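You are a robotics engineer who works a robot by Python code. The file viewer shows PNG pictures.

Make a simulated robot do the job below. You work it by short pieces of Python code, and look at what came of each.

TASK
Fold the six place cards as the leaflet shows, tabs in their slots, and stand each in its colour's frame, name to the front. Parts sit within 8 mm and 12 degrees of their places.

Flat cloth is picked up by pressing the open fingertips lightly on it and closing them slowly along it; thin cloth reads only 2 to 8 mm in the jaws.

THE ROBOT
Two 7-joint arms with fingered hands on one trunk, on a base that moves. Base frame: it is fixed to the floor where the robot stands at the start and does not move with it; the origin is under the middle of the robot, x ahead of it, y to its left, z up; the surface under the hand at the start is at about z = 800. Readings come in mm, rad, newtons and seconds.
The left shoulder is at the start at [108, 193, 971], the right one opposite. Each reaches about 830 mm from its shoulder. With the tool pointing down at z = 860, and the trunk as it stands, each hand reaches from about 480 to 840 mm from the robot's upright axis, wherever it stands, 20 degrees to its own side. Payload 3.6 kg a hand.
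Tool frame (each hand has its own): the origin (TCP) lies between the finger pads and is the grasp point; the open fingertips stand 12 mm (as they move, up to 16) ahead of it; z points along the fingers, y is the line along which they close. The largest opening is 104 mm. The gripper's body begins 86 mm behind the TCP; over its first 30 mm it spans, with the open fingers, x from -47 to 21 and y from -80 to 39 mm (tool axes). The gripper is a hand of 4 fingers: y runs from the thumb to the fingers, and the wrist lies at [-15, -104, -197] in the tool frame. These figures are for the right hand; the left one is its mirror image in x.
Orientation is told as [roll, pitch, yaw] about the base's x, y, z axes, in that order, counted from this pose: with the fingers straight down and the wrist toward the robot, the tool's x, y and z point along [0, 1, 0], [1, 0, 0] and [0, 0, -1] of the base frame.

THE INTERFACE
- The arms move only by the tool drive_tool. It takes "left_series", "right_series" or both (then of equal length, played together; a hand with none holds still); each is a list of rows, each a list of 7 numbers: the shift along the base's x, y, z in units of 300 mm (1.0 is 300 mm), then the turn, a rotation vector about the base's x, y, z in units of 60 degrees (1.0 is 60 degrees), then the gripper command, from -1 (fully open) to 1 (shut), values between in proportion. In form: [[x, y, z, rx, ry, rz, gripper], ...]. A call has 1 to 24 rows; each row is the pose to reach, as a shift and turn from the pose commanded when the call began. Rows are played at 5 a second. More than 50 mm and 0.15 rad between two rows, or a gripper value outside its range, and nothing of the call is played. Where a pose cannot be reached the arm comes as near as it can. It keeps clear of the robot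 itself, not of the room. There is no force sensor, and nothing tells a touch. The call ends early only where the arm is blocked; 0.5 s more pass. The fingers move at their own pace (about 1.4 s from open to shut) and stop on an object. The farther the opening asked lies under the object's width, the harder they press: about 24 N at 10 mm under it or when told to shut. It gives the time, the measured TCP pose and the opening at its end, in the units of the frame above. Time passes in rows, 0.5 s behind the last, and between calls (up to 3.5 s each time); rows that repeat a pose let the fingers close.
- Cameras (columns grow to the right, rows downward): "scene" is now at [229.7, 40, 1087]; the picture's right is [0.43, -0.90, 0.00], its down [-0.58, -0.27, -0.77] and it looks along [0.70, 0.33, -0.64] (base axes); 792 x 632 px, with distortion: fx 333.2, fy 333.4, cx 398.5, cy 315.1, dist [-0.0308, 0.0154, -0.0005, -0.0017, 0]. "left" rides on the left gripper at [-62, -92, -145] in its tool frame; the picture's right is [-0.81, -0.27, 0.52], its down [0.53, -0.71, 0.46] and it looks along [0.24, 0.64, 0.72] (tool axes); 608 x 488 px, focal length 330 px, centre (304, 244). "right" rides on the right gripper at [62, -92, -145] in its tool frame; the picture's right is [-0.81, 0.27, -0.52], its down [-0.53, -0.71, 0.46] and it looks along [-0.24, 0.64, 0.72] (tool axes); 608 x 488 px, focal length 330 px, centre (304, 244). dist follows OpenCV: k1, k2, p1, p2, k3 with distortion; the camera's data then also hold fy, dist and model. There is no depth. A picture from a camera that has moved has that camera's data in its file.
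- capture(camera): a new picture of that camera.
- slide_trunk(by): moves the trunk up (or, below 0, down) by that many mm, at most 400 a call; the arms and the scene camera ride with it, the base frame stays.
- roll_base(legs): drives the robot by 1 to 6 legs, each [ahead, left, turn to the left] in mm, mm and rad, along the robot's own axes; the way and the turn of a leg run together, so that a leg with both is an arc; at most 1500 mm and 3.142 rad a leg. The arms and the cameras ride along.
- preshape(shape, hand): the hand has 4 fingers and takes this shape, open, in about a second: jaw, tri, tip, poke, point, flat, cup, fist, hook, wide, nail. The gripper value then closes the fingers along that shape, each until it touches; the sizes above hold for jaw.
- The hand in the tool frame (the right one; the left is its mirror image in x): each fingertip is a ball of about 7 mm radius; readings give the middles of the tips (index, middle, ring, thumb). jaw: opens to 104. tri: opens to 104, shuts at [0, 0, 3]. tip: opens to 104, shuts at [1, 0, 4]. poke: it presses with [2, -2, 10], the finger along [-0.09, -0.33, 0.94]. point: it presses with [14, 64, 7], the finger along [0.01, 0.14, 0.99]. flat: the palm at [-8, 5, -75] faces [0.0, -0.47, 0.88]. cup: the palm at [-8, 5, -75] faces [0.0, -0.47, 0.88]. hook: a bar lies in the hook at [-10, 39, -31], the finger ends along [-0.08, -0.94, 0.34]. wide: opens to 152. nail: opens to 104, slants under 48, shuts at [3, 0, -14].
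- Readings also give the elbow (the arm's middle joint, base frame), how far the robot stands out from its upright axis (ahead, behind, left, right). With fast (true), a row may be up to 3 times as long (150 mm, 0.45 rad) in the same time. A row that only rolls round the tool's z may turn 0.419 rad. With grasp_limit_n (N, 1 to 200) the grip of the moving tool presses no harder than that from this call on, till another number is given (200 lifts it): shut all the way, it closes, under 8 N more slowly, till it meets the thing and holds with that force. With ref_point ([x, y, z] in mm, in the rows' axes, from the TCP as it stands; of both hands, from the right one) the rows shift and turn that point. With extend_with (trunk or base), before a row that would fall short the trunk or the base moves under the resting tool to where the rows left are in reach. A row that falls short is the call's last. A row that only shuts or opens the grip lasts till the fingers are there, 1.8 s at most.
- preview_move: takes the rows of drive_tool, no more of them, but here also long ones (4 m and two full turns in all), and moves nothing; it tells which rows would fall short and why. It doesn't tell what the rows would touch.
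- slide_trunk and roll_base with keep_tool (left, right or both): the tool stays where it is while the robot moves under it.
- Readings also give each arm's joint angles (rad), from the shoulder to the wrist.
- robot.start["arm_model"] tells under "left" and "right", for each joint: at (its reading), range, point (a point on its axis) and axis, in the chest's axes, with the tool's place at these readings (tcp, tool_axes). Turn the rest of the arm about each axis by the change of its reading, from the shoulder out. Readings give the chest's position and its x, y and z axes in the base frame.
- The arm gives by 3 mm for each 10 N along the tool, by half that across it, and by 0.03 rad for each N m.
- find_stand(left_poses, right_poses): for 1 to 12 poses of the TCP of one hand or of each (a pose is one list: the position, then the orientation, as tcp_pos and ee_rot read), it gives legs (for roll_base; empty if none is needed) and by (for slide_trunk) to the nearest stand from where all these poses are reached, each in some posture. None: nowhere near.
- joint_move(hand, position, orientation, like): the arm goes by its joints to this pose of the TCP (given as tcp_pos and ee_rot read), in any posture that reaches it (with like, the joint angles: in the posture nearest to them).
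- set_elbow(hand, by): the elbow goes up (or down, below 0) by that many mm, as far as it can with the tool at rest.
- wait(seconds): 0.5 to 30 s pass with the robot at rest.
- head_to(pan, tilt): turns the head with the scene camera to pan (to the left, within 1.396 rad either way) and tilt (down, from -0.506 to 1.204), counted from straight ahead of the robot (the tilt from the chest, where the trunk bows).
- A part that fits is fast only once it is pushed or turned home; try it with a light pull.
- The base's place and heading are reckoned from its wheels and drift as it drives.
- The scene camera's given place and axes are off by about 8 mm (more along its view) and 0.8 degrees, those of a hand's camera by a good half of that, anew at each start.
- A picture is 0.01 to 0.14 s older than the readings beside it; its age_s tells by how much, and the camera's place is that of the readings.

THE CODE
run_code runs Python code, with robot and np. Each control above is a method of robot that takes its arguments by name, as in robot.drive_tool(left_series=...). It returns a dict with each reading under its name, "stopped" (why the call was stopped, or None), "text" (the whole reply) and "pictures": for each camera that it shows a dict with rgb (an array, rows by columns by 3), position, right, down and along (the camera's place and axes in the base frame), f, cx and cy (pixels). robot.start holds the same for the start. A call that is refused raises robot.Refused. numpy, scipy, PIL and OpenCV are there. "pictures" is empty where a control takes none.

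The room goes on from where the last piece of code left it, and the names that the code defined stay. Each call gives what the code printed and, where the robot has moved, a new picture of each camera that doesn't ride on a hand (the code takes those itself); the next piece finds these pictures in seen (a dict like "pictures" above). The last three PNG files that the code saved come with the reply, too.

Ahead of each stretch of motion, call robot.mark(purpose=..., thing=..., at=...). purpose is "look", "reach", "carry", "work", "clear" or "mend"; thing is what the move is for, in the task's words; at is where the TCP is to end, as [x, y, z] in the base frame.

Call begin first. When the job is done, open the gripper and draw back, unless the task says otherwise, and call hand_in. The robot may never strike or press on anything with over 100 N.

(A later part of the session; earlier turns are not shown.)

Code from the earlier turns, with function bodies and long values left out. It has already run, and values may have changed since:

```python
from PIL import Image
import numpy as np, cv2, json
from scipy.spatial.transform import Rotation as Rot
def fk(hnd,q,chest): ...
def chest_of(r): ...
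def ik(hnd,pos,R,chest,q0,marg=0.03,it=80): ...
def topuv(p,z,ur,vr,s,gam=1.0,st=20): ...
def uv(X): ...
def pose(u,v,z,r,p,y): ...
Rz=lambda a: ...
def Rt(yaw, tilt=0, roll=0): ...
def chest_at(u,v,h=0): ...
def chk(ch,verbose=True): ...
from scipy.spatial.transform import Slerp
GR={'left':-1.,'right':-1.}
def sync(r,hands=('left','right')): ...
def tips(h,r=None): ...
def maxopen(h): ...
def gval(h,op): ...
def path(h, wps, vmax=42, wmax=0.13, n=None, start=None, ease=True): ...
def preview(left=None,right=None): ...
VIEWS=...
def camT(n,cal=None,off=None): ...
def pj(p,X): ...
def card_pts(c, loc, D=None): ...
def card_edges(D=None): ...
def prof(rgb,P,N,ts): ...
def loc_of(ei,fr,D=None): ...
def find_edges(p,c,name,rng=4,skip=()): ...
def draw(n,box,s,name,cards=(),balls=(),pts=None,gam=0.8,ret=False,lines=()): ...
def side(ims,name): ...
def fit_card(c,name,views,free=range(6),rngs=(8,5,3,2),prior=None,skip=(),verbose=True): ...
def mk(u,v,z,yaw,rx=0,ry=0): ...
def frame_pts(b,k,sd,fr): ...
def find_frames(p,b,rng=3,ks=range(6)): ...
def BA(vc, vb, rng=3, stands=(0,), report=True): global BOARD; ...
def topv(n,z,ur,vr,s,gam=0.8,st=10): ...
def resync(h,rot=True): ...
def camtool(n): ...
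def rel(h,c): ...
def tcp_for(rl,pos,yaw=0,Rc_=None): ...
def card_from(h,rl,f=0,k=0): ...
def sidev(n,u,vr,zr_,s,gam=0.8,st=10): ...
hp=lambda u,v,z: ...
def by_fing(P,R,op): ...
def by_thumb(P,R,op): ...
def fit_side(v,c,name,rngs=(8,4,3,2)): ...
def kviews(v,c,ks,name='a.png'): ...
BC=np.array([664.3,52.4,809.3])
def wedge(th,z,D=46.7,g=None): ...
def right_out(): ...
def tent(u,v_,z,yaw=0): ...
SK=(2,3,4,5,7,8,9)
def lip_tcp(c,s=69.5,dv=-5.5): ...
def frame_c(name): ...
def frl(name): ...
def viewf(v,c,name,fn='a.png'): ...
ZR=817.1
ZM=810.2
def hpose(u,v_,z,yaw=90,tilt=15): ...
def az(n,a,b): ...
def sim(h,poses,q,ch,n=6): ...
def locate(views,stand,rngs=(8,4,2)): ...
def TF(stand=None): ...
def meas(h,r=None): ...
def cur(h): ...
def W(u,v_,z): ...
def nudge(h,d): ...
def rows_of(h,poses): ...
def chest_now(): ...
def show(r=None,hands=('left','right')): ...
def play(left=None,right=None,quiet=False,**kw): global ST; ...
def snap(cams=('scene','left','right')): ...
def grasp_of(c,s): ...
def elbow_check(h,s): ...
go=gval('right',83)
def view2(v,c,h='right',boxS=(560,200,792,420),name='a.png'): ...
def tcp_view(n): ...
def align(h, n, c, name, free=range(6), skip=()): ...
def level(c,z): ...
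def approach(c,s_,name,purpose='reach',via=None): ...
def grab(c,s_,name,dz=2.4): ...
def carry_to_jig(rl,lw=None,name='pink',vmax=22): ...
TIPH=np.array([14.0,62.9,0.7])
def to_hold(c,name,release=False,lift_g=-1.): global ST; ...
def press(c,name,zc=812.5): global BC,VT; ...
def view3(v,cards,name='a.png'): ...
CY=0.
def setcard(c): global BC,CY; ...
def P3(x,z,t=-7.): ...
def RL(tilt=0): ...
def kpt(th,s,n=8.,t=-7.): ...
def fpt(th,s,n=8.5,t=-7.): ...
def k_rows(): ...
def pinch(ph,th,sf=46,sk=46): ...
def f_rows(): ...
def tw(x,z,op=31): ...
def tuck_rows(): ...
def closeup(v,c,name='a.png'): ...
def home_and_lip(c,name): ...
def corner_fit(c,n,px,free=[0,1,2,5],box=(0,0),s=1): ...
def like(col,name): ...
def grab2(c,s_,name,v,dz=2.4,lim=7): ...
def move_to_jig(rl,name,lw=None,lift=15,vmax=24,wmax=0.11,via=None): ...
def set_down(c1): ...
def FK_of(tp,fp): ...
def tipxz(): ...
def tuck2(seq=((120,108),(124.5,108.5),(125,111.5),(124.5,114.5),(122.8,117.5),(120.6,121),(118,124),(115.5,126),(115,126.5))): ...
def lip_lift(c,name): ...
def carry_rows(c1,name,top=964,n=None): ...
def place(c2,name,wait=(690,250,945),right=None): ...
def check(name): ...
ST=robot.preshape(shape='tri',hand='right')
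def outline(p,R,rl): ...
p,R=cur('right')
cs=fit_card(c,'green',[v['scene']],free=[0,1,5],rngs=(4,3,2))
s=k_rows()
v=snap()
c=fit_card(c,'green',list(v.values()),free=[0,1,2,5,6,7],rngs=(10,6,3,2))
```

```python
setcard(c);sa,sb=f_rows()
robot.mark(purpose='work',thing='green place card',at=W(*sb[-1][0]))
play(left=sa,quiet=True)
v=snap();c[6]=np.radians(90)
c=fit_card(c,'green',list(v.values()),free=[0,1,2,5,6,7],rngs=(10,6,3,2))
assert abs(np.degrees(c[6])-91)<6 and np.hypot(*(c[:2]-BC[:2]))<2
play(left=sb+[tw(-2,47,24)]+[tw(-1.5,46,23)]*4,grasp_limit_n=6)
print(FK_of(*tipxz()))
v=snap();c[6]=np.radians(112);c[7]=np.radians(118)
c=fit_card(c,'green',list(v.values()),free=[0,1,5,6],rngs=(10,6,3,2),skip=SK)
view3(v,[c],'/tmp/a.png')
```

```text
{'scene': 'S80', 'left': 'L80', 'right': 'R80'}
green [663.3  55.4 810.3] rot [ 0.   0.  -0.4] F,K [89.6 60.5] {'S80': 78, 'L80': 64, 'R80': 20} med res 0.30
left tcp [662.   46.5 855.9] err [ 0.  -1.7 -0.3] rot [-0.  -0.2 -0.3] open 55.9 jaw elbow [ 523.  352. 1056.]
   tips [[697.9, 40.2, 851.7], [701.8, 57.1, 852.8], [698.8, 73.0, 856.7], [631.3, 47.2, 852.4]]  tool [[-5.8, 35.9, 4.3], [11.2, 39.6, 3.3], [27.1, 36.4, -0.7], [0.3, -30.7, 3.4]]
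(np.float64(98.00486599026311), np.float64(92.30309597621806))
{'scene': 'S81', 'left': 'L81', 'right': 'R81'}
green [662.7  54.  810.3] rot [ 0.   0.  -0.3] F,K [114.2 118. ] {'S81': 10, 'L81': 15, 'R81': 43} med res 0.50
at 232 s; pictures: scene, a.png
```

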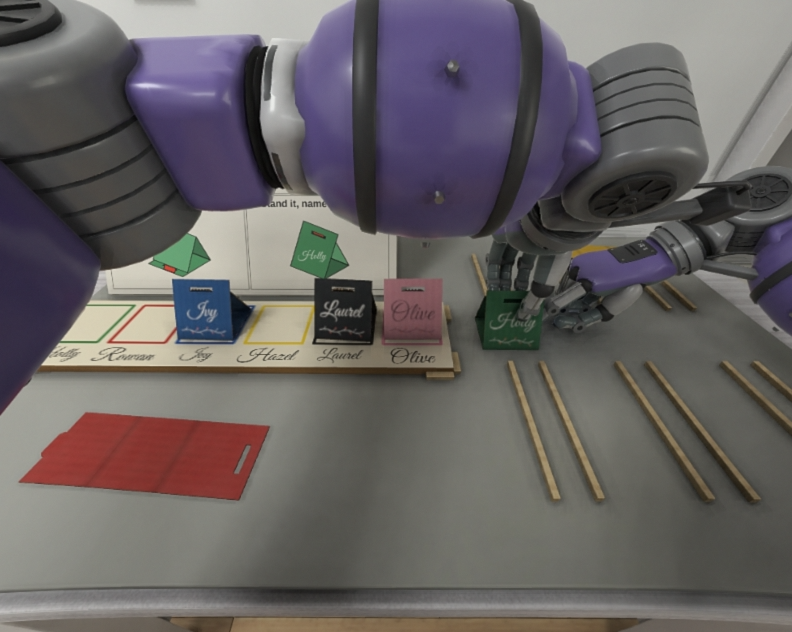

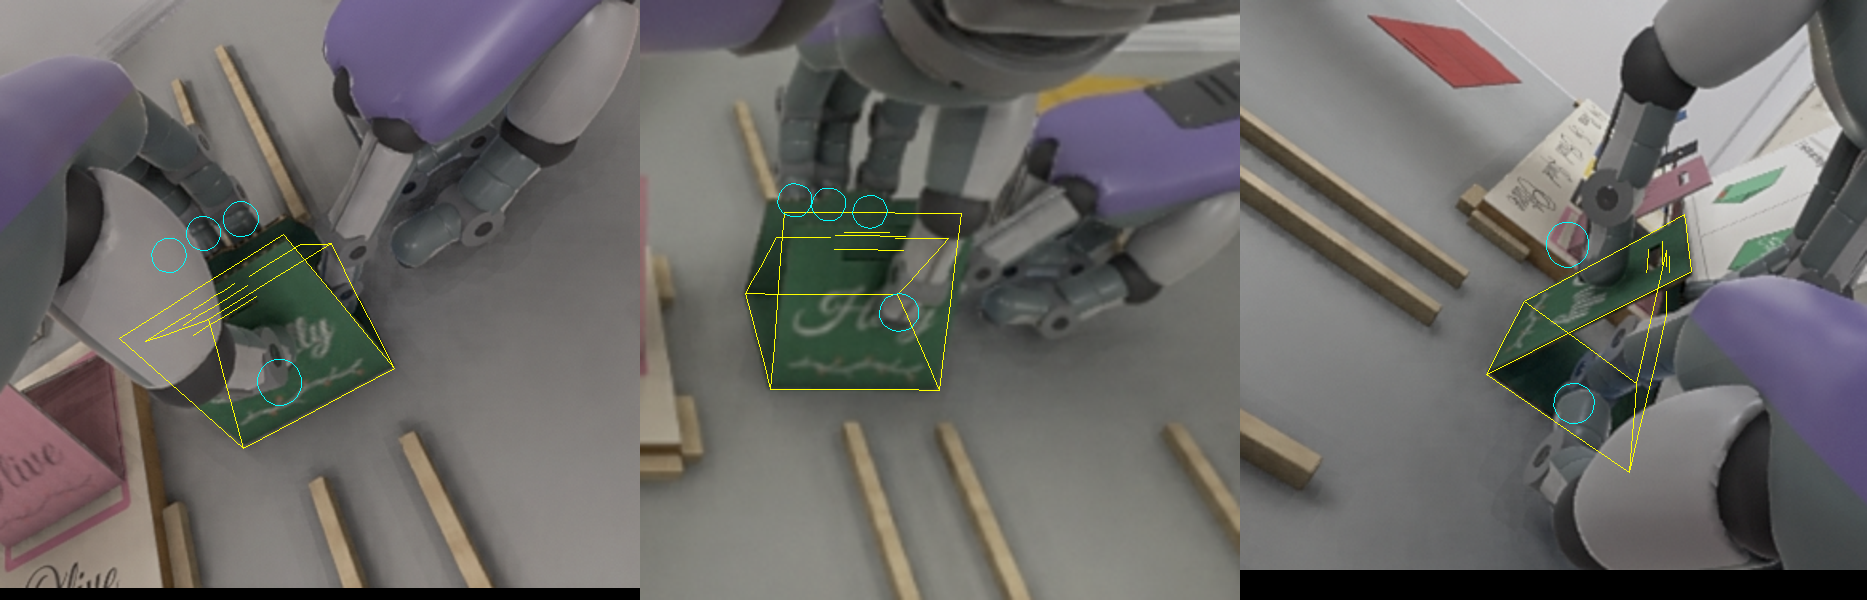

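```python
v=snap();c[:2]=BC[:2];c[6]=np.radians(116)
c=fit_card(c,'green',list(v.values()),free=[0,1,5,6],rngs=(10,6,3,2),skip=SK)
view3(v,[c],'/tmp/a.png');GAM=0.65;closeup(v,c,'/tmp/b.png')
```

```text
{'scene': 'S82', 'left': 'L82', 'right': 'R82'}
green [663.1  53.5 810.3] rot [ 0.   0.  -0.2] F,K [115.5 118. ] {'S82': 23, 'L82': 25, 'R82': 39} med res 0.70
at 232 s; pictures: a.png, b.png
```

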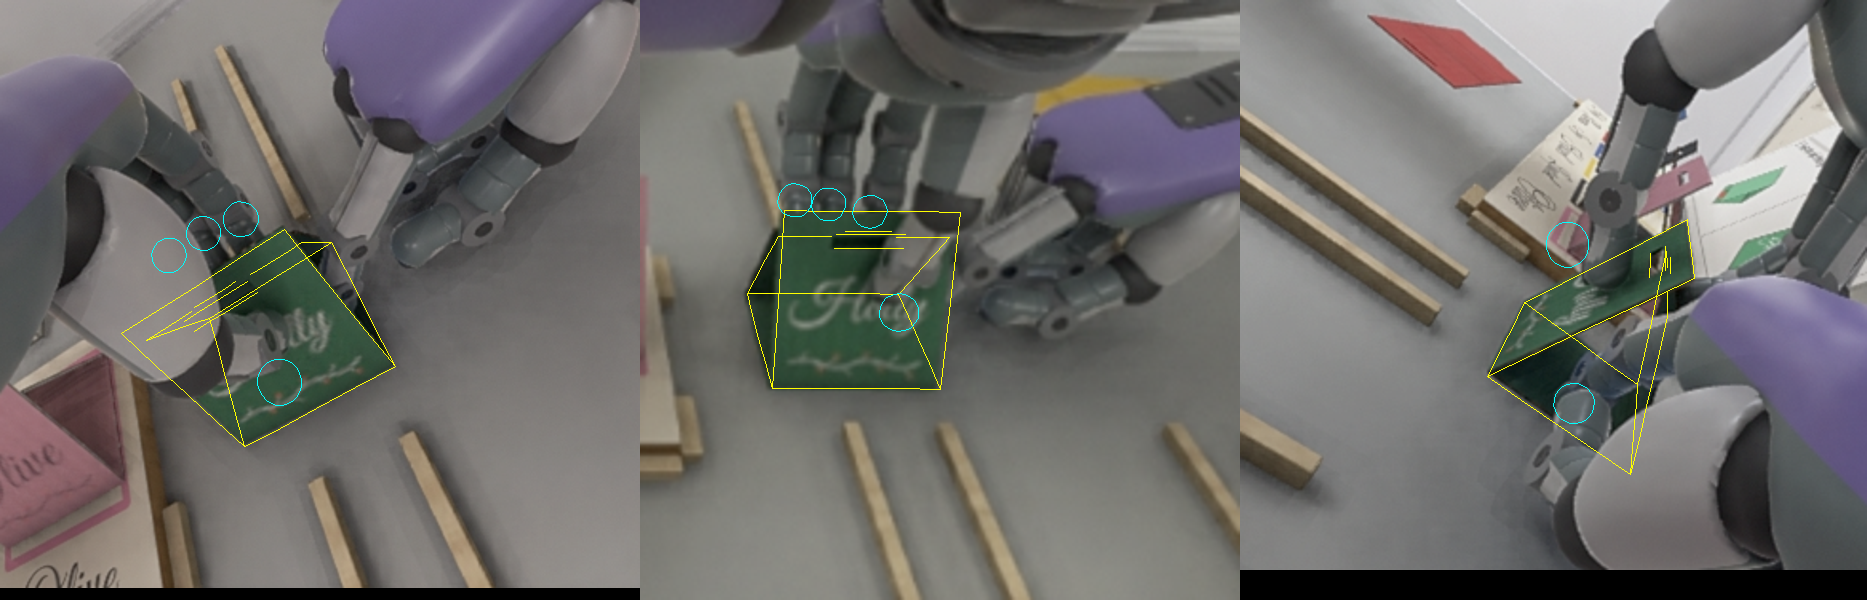

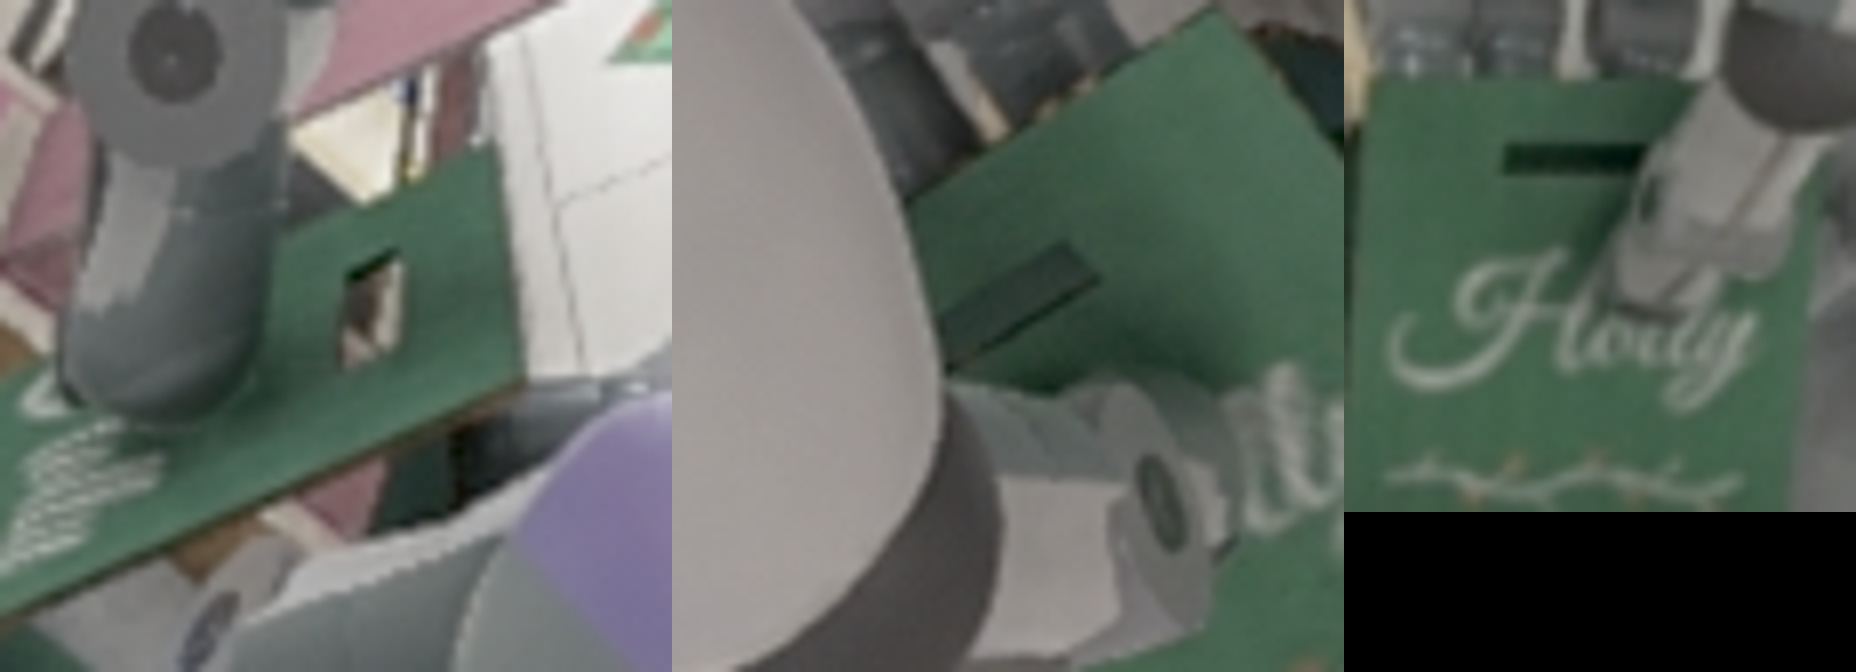

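```python
play(left=[tw(-1.5,46,32)]*3)
v=snap();c[6]=np.radians(112)
c=fit_card(c,'green',list(v.values()),free=[0,1,5,6],rngs=(10,6,3,2),skip=SK)
s=tuck2();view3(v,[c],'/tmp/a.png')
```

```text
left tcp [662.1  46.5 856.4] err [ 0.1 -1.7  0.2] rot [-0.  -0.2 -0.2] open 29.6 jaw elbow [ 523.  352. 1056.]
   tips [[683.4, 40.5, 853.8], [684.6, 56.8, 853.9], [682.9, 73.7, 856.1], [644.7, 47.7, 854.5]]  tool [[-5.7, 21.3, 2.7], [10.6, 22.3, 2.6], [27.5, 20.4, 0.4], [1.0, -17.4, 1.8]]
{'scene': 'S83', 'left': 'L83', 'right': 'R83'}
green [663.   53.5 810.3] rot [ 0.   0.  -0.4] F,K [115. 118.] {'S83': 24, 'L83': 25, 'R83': 42} med res 0.42
now F,K [114.3 112.7] [-18.8  44.3] [20.5 43.6]
[-5.7 -1.3] [-6.8 -5.8] [-5.6 -8.1] [-4.2 -9.5] [ -2.5 -10.2] [ -0.5 -10.9] [  1.4 -11.3] [  2.9 -11.2] [  3.3 -11.3]
at 233 s; pictures: scene, a.png
```

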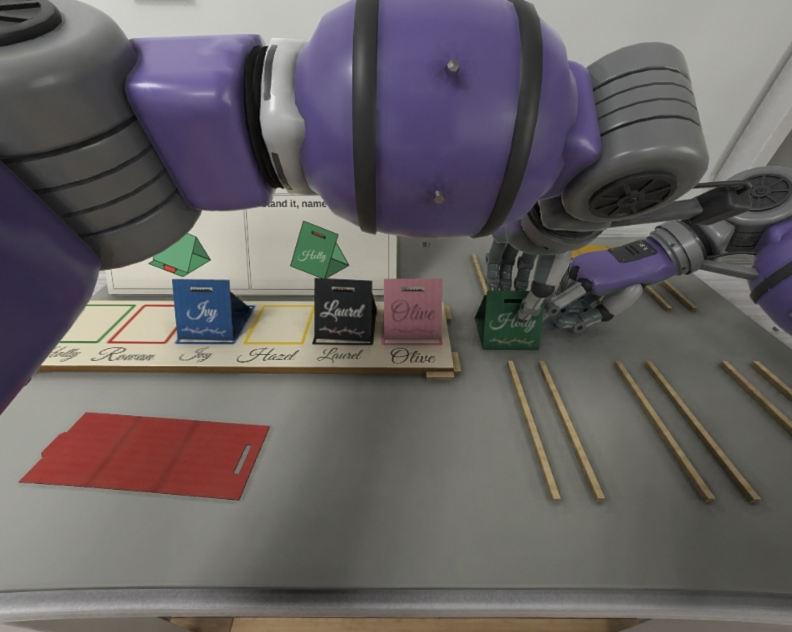

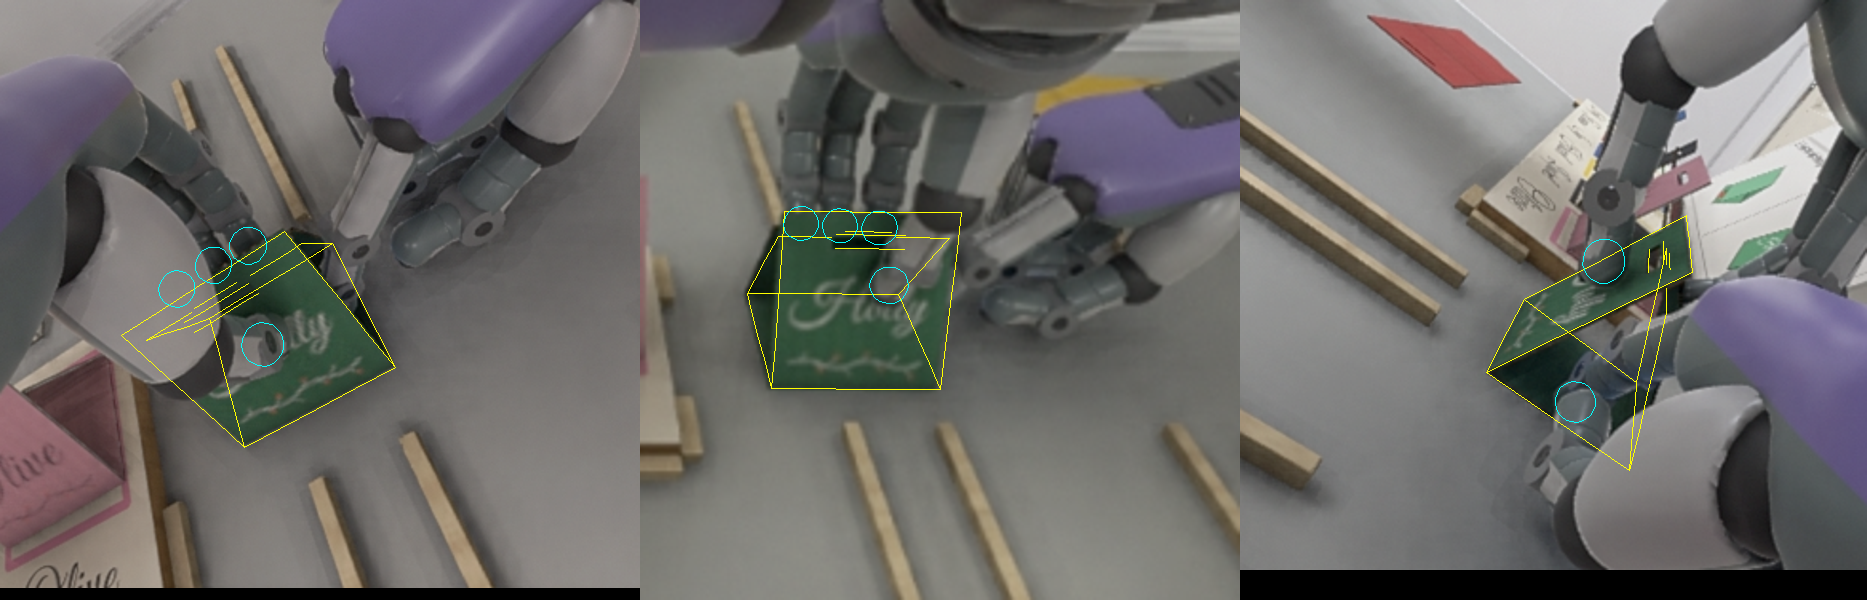

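```python
play(left=s)
print(FK_of(*tipxz()))
v=snap();c[6]=np.radians(119);c[7]=np.radians(122)
c=fit_card(c,'green',list(v.values()),free=[0,1,5,6],rngs=(8,4,3,2),skip=SK)
closeup(v,c,'/tmp/a.png')
```

```text
left tcp [662.7  46.4 844.9] err [-2.6 -1.8 -0. ] rot [-0.1 -0.1 -0.4] open 29.9 jaw elbow [ 523.  350. 1052.]
   tips [[682.4, 40.1, 841.5], [685.2, 56.6, 842.3], [683.5, 73.6, 844.5], [643.4, 45.7, 842.9]]  tool [[-6.0, 19.8, 3.4], [10.6, 22.3, 2.6], [27.5, 20.4, 0.4], [-1.0, -19.3, 2.0]]
(np.float64(120.44096508834005), np.float64(120.96518155929314))
{'scene': 'S84', 'left': 'L84', 'right': 'R84'}
green [661.3  55.4 810.3] rot [0.  0.  0.1] F,K [121. 122.] {'S84': 27, 'L84': 24, 'R84': 39} med res 0.73
at 235 s; pictures: scene, a.png
```

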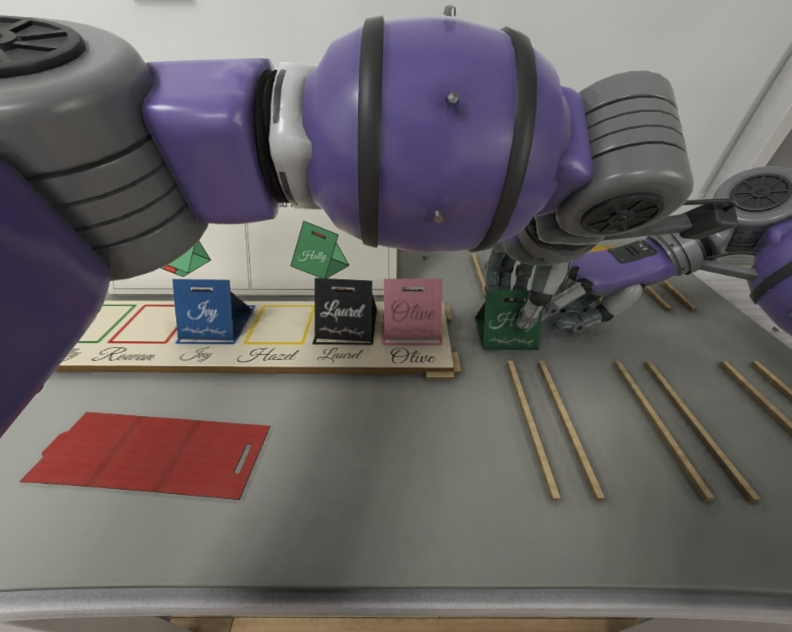

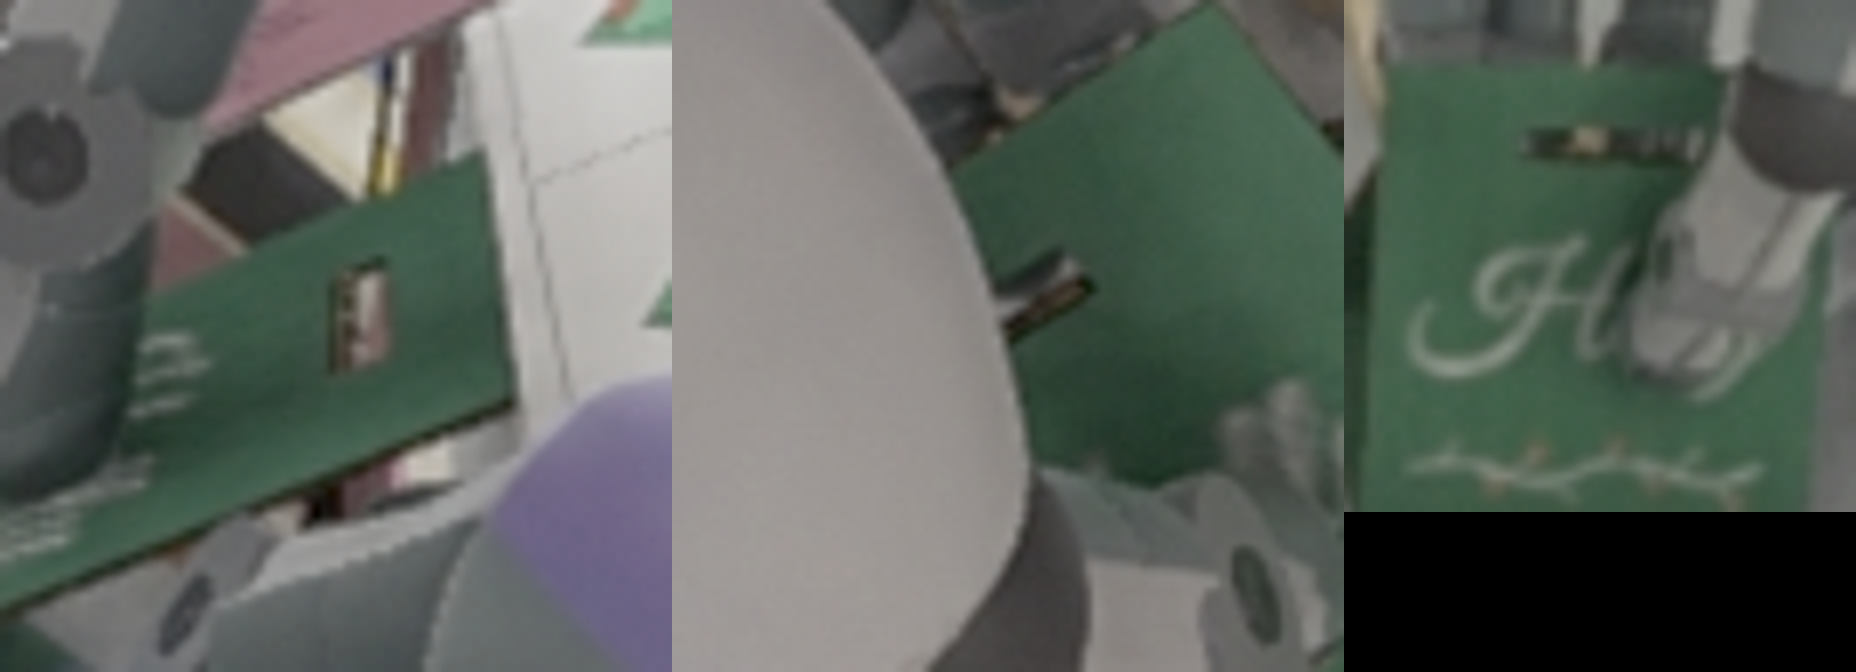

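```python
def home():
    p,R=cur('left');M=Rz(np.radians(CY));p1=p+M@np.array([0.,0,0])
    play(left=[(p1,R,gval('left',12))]*4,grasp_limit_n=6)
def to_lip(c,name):
    p1,R=cur('left');M=Rz(np.radians(CY));p1=p1+M@np.array([-1.,0,0])
    c=tent(c[0],c[1],ZM,CY);pg,Rg=lip_tcp(c);g40=gval('left',40)
    robot.mark(purpose='reach',thing=name+' place card',at=W(*pg))
    a=(P3(1,36),R,g40)
    s=[(p1,R,g40),a]+path('left',[(P3(2,52),RL(-10),g40),(pg+[0,0,1],RL(-22),g40),(pg,Rg,g40)],start=a,wmax=0.12)
    pr,Rr=cur('right');t0=pr+Rr@TIPH
    r_=[hpose(t0[0],t0[1]+a_,z) for a_,z in ((0,t0[2]),(0,t0[2]),(-0.5,816),(-1.5,820),(-13,821),(-36,827),(-60,845))]
    elbow_check('left',s);elbow_check('right',r_)
    play(left=s+[s[-1]],right=r_)
    v=snap();c=fit_card(c,name,list(v.values()),free=[0,1,5,6],rngs=(8,4,3,2),skip=SK)
    return v,c
home()
v=snap();c[:2]=BC[:2];c[6]=np.radians(119)
c=fit_card(c,'green',list(v.values()),free=[0,1,5,6],rngs=(5,3,2),skip=SK)
closeup(v,c,'/tmp/a.png')
```

```text
left tcp [665.6  47.1 844.5] err [ 0.3 -1.1 -0.4] rot [-0.1 -0.2 -0.1] open 22.8 jaw elbow [ 523.  350. 1052.]
   tips [[682.9, 40.7, 840.4], [682.4, 57.8, 840.0], [680.0, 73.8, 844.9], [643.8, 47.0, 841.4]]  tool [[-6.2, 17.4, 4.2], [10.9, 16.7, 4.5], [26.9, 14.1, -0.4], [-0.3, -21.8, 3.0]]
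{'scene': 'S85', 'left': 'L85', 'right': 'R85'}
green [663.   54.6 810.3] rot [0.  0.  0.1] F,K [119.4 122. ] {'S85': 28, 'L85': 25, 'R85': 36} med res 0.50
at 237 s; pictures: scene, a.png
```

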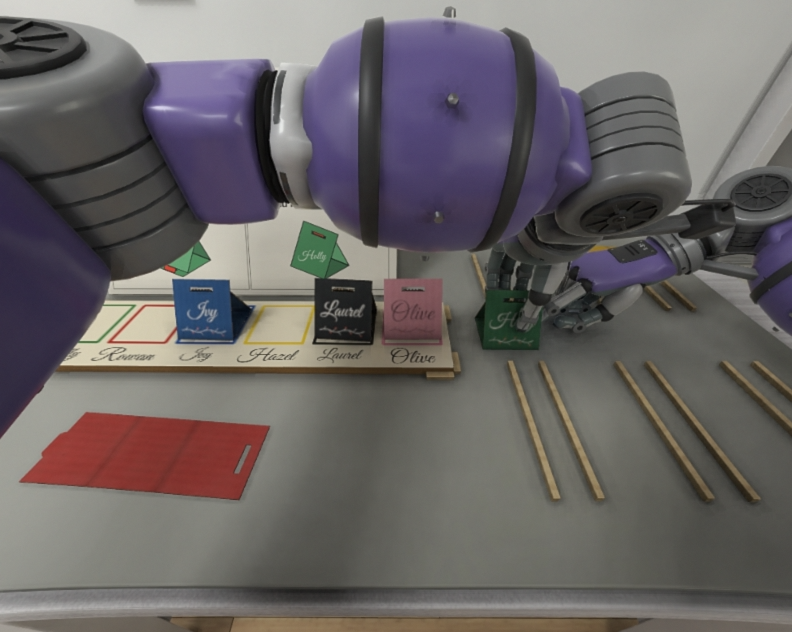

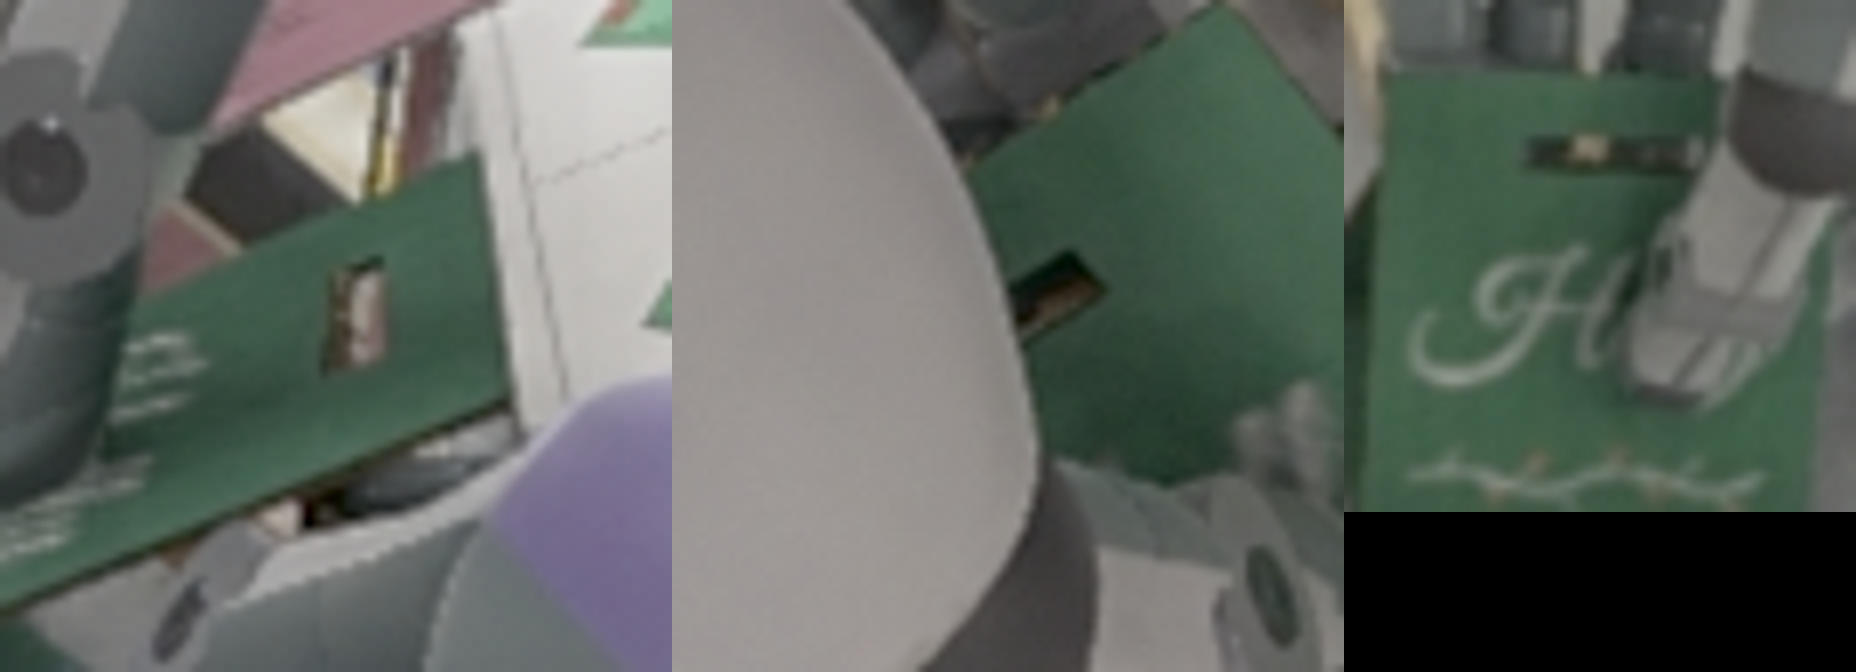

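```python
c[:2]=663.5,55;setcard(c)
v,c=to_lip(c,'green')
print(lip_tcp(c)[0],cur('left')[0])
closeup(v,c,'/tmp/a.png')
```

```text
left rows 8 ik err 0.0 elbow to rack 688 [ 521.  303. 1040.] min z 1040 wrist to rack 448
right rows 7 ik err 0.2 elbow to rack 128 [ 414. -257.  912.] min z 892 wrist to rack 141
left tcp [667.9  49.2 870.3] err [-0.3 -0.3 -0.1] rot [-0.1  0.1 -0. ] open 37.8 jaw elbow [ 519.  299. 1036.]
   tips [[689.6, 43.6, 853.3], [688.4, 60.9, 852.9], [691.1, 76.5, 856.4], [641.7, 49.7, 881.9]]  tool [[-5.6, 27.3, 3.8], [11.7, 26.5, 4.7], [27.3, 27.1, 0.3], [0.6, -28.5, 3.1]]
right tcp [676.6 -92.  828.8] err [-0.4  0.3 -0.6] rot [ 0.1 -0.  -0.2] open 95.8 point elbow [ 415. -256.  912.]
   tips [[662.4, -32.5, 844.7], [686.5, -113.5, 881.9], [701.2, -118.1, 886.1], [659.6, -69.3, 863.2]]  tool [[14.4, 61.6, 0.1], [-10.0, -6.9, -56.9], [-24.7, -10.2, -62.1], [17.0, 30.8, -27.3]]
{'scene': 'S86', 'left': 'L86', 'right': 'R86'}
green [662.2  54.9 810.2] rot [0.  0.  0.5] F,K [119.5 122. ] {'S86': 36, 'L86': 13, 'R86': 41} med res 0.43
[666.899  49.444 870.473] [668.17   49.51  870.444]
at 239 s; pictures: scene, a.png
```

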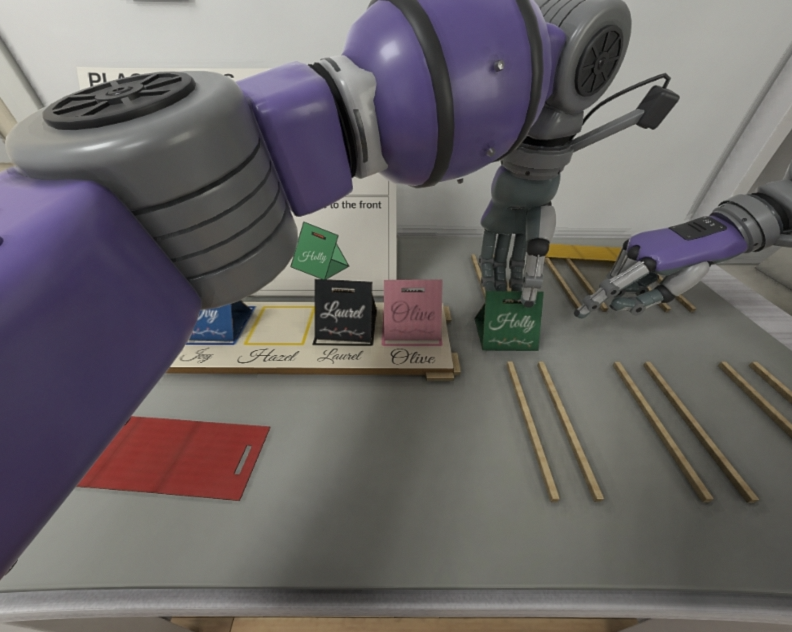

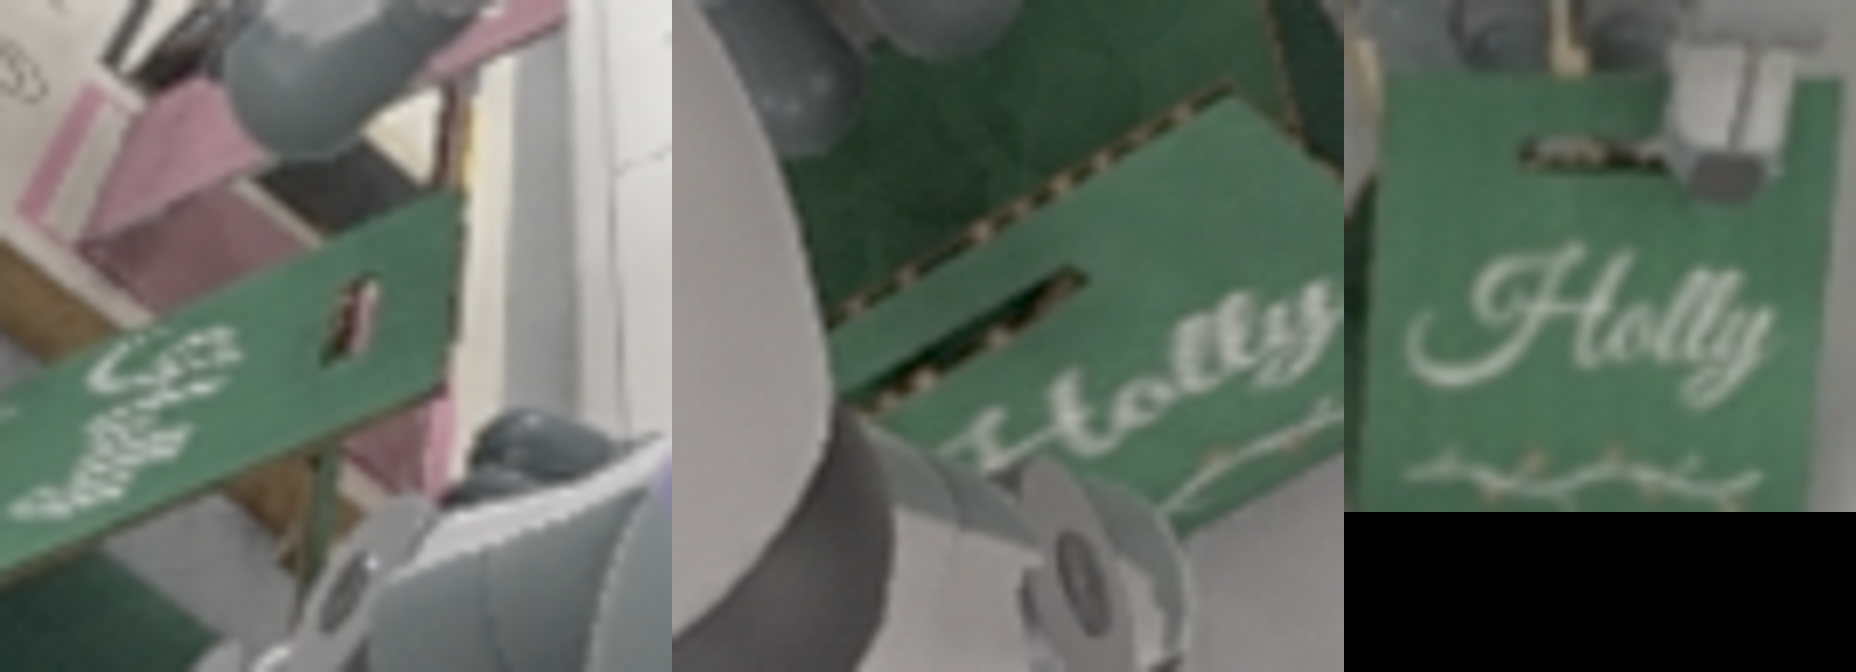

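```python
c[0]+=0.6
v,c1=lip_lift(c,'green');view3(v,[c1],'/tmp/a.png')
rl,fc,pt,l=carry_rows(c1,'green')
q=np.array(ST['left_joint angles']);ch=chest_now()
for p_,R_,g_ in l:
    q,e=ik('left',p_,R_,ch,q,marg=0.0,it=40);P_=fk('left',q,ch)[2];print((p_+R_@rl[0]).round(),'elbow',P_[3].round(),'err %.1f'%e)
preview(left=l[:24])
Image.fromarray(robot.start['pictures']['scene']['rgb']).save('/tmp/b.png')
```

```text
left tcp [668.4  53.4 909.1] err [ 0.6  0.7 -1.7] rot [-0.1 -0.1 -0.3] open 0.0 jaw elbow [ 512.  297. 1066.]
   tips [[669.3, 46.3, 903.8], [668.0, 64.7, 905.0], [668.4, 81.1, 908.8], [660.6, 51.9, 910.4]]  tool [[-7.1, 3.4, 4.2], [11.3, 1.7, 3.7], [27.7, 0.2, 0.1], [-1.5, -7.4, 2.8]]
{'scene': 'S87', 'left': 'L87', 'right': 'R87'}
green [659.1  57.5 849.2] rot [0.3 2.2 9.2] F,K [119.5 122. ] {'S87': 34, 'L87': 28, 'R87': 36} med res 0.50
[660.  60. 867.] elbow [ 507.  293. 1075.] err 0.0
[661.  67. 882.] elbow [ 505.  295. 1083.] err 0.0
[662.  79. 894.] elbow [ 505.  306. 1088.] err 0.2
[663. 101. 902.] elbow [ 508.  328. 1092.] err 0.0
[663. 123. 902.] elbow [ 510.  352. 1092.] err 0.0
[664. 146. 902.] elbow [ 511.  375. 1091.] err 0.0
[664. 170. 902.] elbow [ 511.  398. 1089.] err 0.0
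[664. 196. 902.] elbow [ 508.  421. 1087.] err 0.0
[665. 223. 902.] elbow [ 504.  444. 1085.] err 0.0
[665. 251. 902.] elbow [ 499.  466. 1082.] err 0.0
[665. 280. 902.] elbow [ 492.  487. 1079.] err 0.0
[666. 309. 902.] elbow [ 484.  506. 1076.] err 0.0
[666. 338. 902.] elbow [ 476.  524. 1072.] err 0.0
[666. 368. 902.] elbow [ 467.  540. 1069.] err 0.0
[666. 397. 902.] elbow [ 458.  554. 1065.] err 0.0
[666. 425. 902.] elbow [ 449.  566. 1062.] err 0.0
[667. 453. 902.] elbow [ 441.  576. 1059.] err 0.0
[667. 481. 902.] elbow [ 434.  585. 1057.] err 0.0
[667. 507. 902.] elbow [ 428.  591. 1056.] err 0.0
[667. 531. 902.] elbow [ 423.  596. 1055.] err 0.0
[667. 555. 902.] elbow [ 420.  599. 1054.] err 0.0
[667. 580. 897.] elbow [ 416.  603. 1052.] err 0.0
[667. 586. 884.] elbow [ 413.  608. 1045.] err 0.2
[667. 586. 862.] elbow [ 409.  614. 1035.] err 0.0
[667. 585. 844.] elbow [ 405.  619. 1027.] err 0.0
[667. 585. 829.] elbow [ 402.  622. 1020.] err 0.0
every row is in reach
left fingertips at the last pose, as now bent (base frame): [[585.0, 661.0, 918.0], [583.0, 679.0, 919.0], [584.0, 696.0, 923.0], [575.0, 667.0, 924.0]]
at 242 s; pictures: scene, a.png, b.png
```

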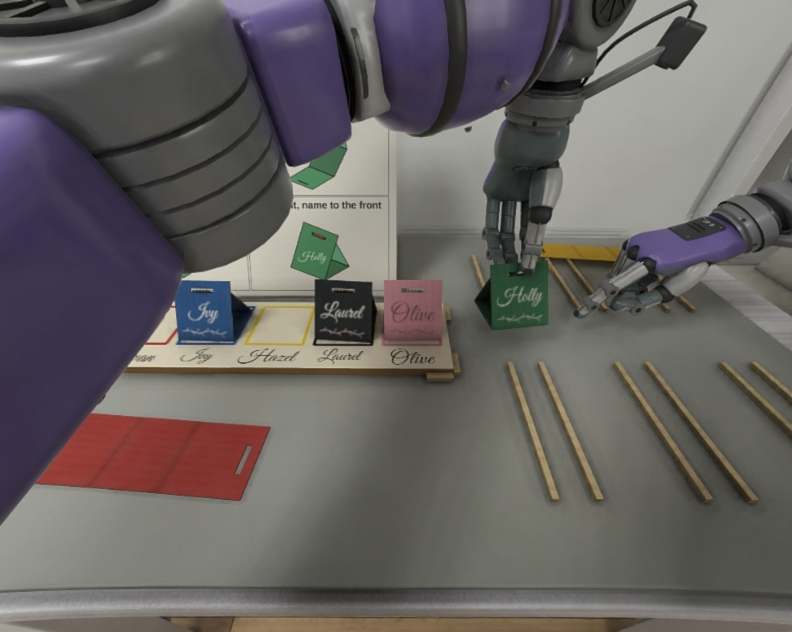

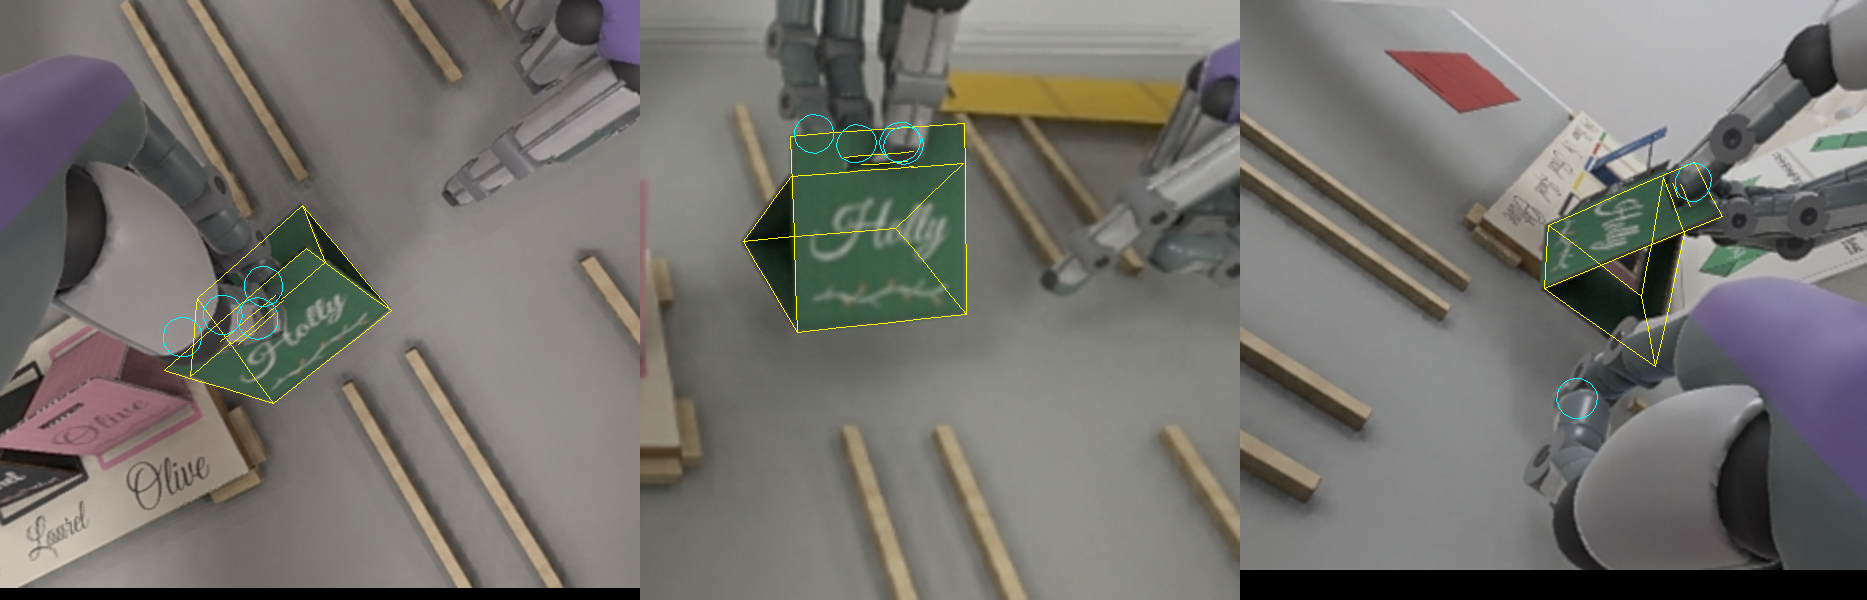

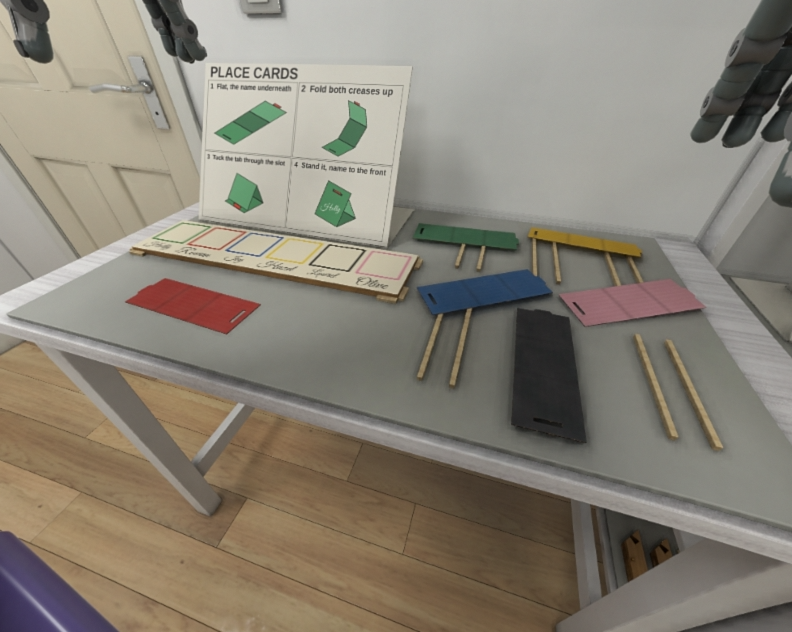

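```python
rl=rel('left',c1);fc=frame_c('green');pt,Rp=tcp_for(rl,fc+[0,0,1]);top=964
p0,R0c=cur('left');mid=Slerp([0,1],Rot.from_matrix([R0c,Rp]))
l=path('left',[((p0[0]+1,p0[1]+12,top-16),mid(.2).as_matrix(),1.),((p0[0]+2,p0[1]+50,top),mid(.4).as_matrix(),1.),((pt[0],pt[1]-85,top),Rp,1.),((pt[0],pt[1]-14,top-26),Rp,1.),(pt+[0,-1,25],Rp,1.),(pt+[0,-0.5,7],Rp,1.)],n=22)
for p_,R_,g_ in l: print((p_+R_@rl[0]).round(),end='')
play(left=l+[l[-1]])
v=snap();c2=card_from('left',rl,c1[6],c1[7])
c2=fit_card(c2,'green',[v['scene'],v['left']],free=range(6),rngs=(6,3,2),skip=SK)
print(c2[:3]-fc)
viewf(v,c2,'green','/tmp/a.png');Image.fromarray(VIEWS[v['left']]['p']['rgb']).save('/tmp/b.png')
```

```text
[660.  61. 869.][661.  69. 886.][662.  87. 898.][662. 113. 902.][663. 139. 902.][663. 167. 902.][664. 197. 902.][664. 228. 902.][665. 260. 902.][665. 293. 902.][666. 326. 902.][666. 359. 902.][666. 392. 902.][667. 424. 902.][667. 455. 902.][667. 484. 902.][667. 512. 901.][667. 541. 894.][667. 563. 882.][667. 577. 867.][667. 584. 847.][667. 584. 829.]left tcp [673.7 578.3 891.2] err [ 1.1 -0.3  0.3] rot [ 0.  -0.  -0.1] open 0.0 jaw elbow [ 400.  621. 1022.]
   tips [[673.7, 571.1, 885.9], [674.7, 588.8, 885.9], [678.5, 605.6, 891.0], [665.7, 578.0, 892.2]]  tool [[-7.1, 3.4, 4.2], [10.6, 1.9, 5.0], [27.7, 0.5, -0.1], [-1.5, -7.4, 2.8]]
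{'scene': 'S88', 'left': 'L88', 'right': 'R88'}
green [665.4 582.  831.4] rot [-0.2  1.   1.5] F,K [119.5 122. ] {'S88': 35, 'L88': 28} med res 0.11
[-1.767 -2.501 10.389]
at 247 s; pictures: scene, a.png, b.png
```

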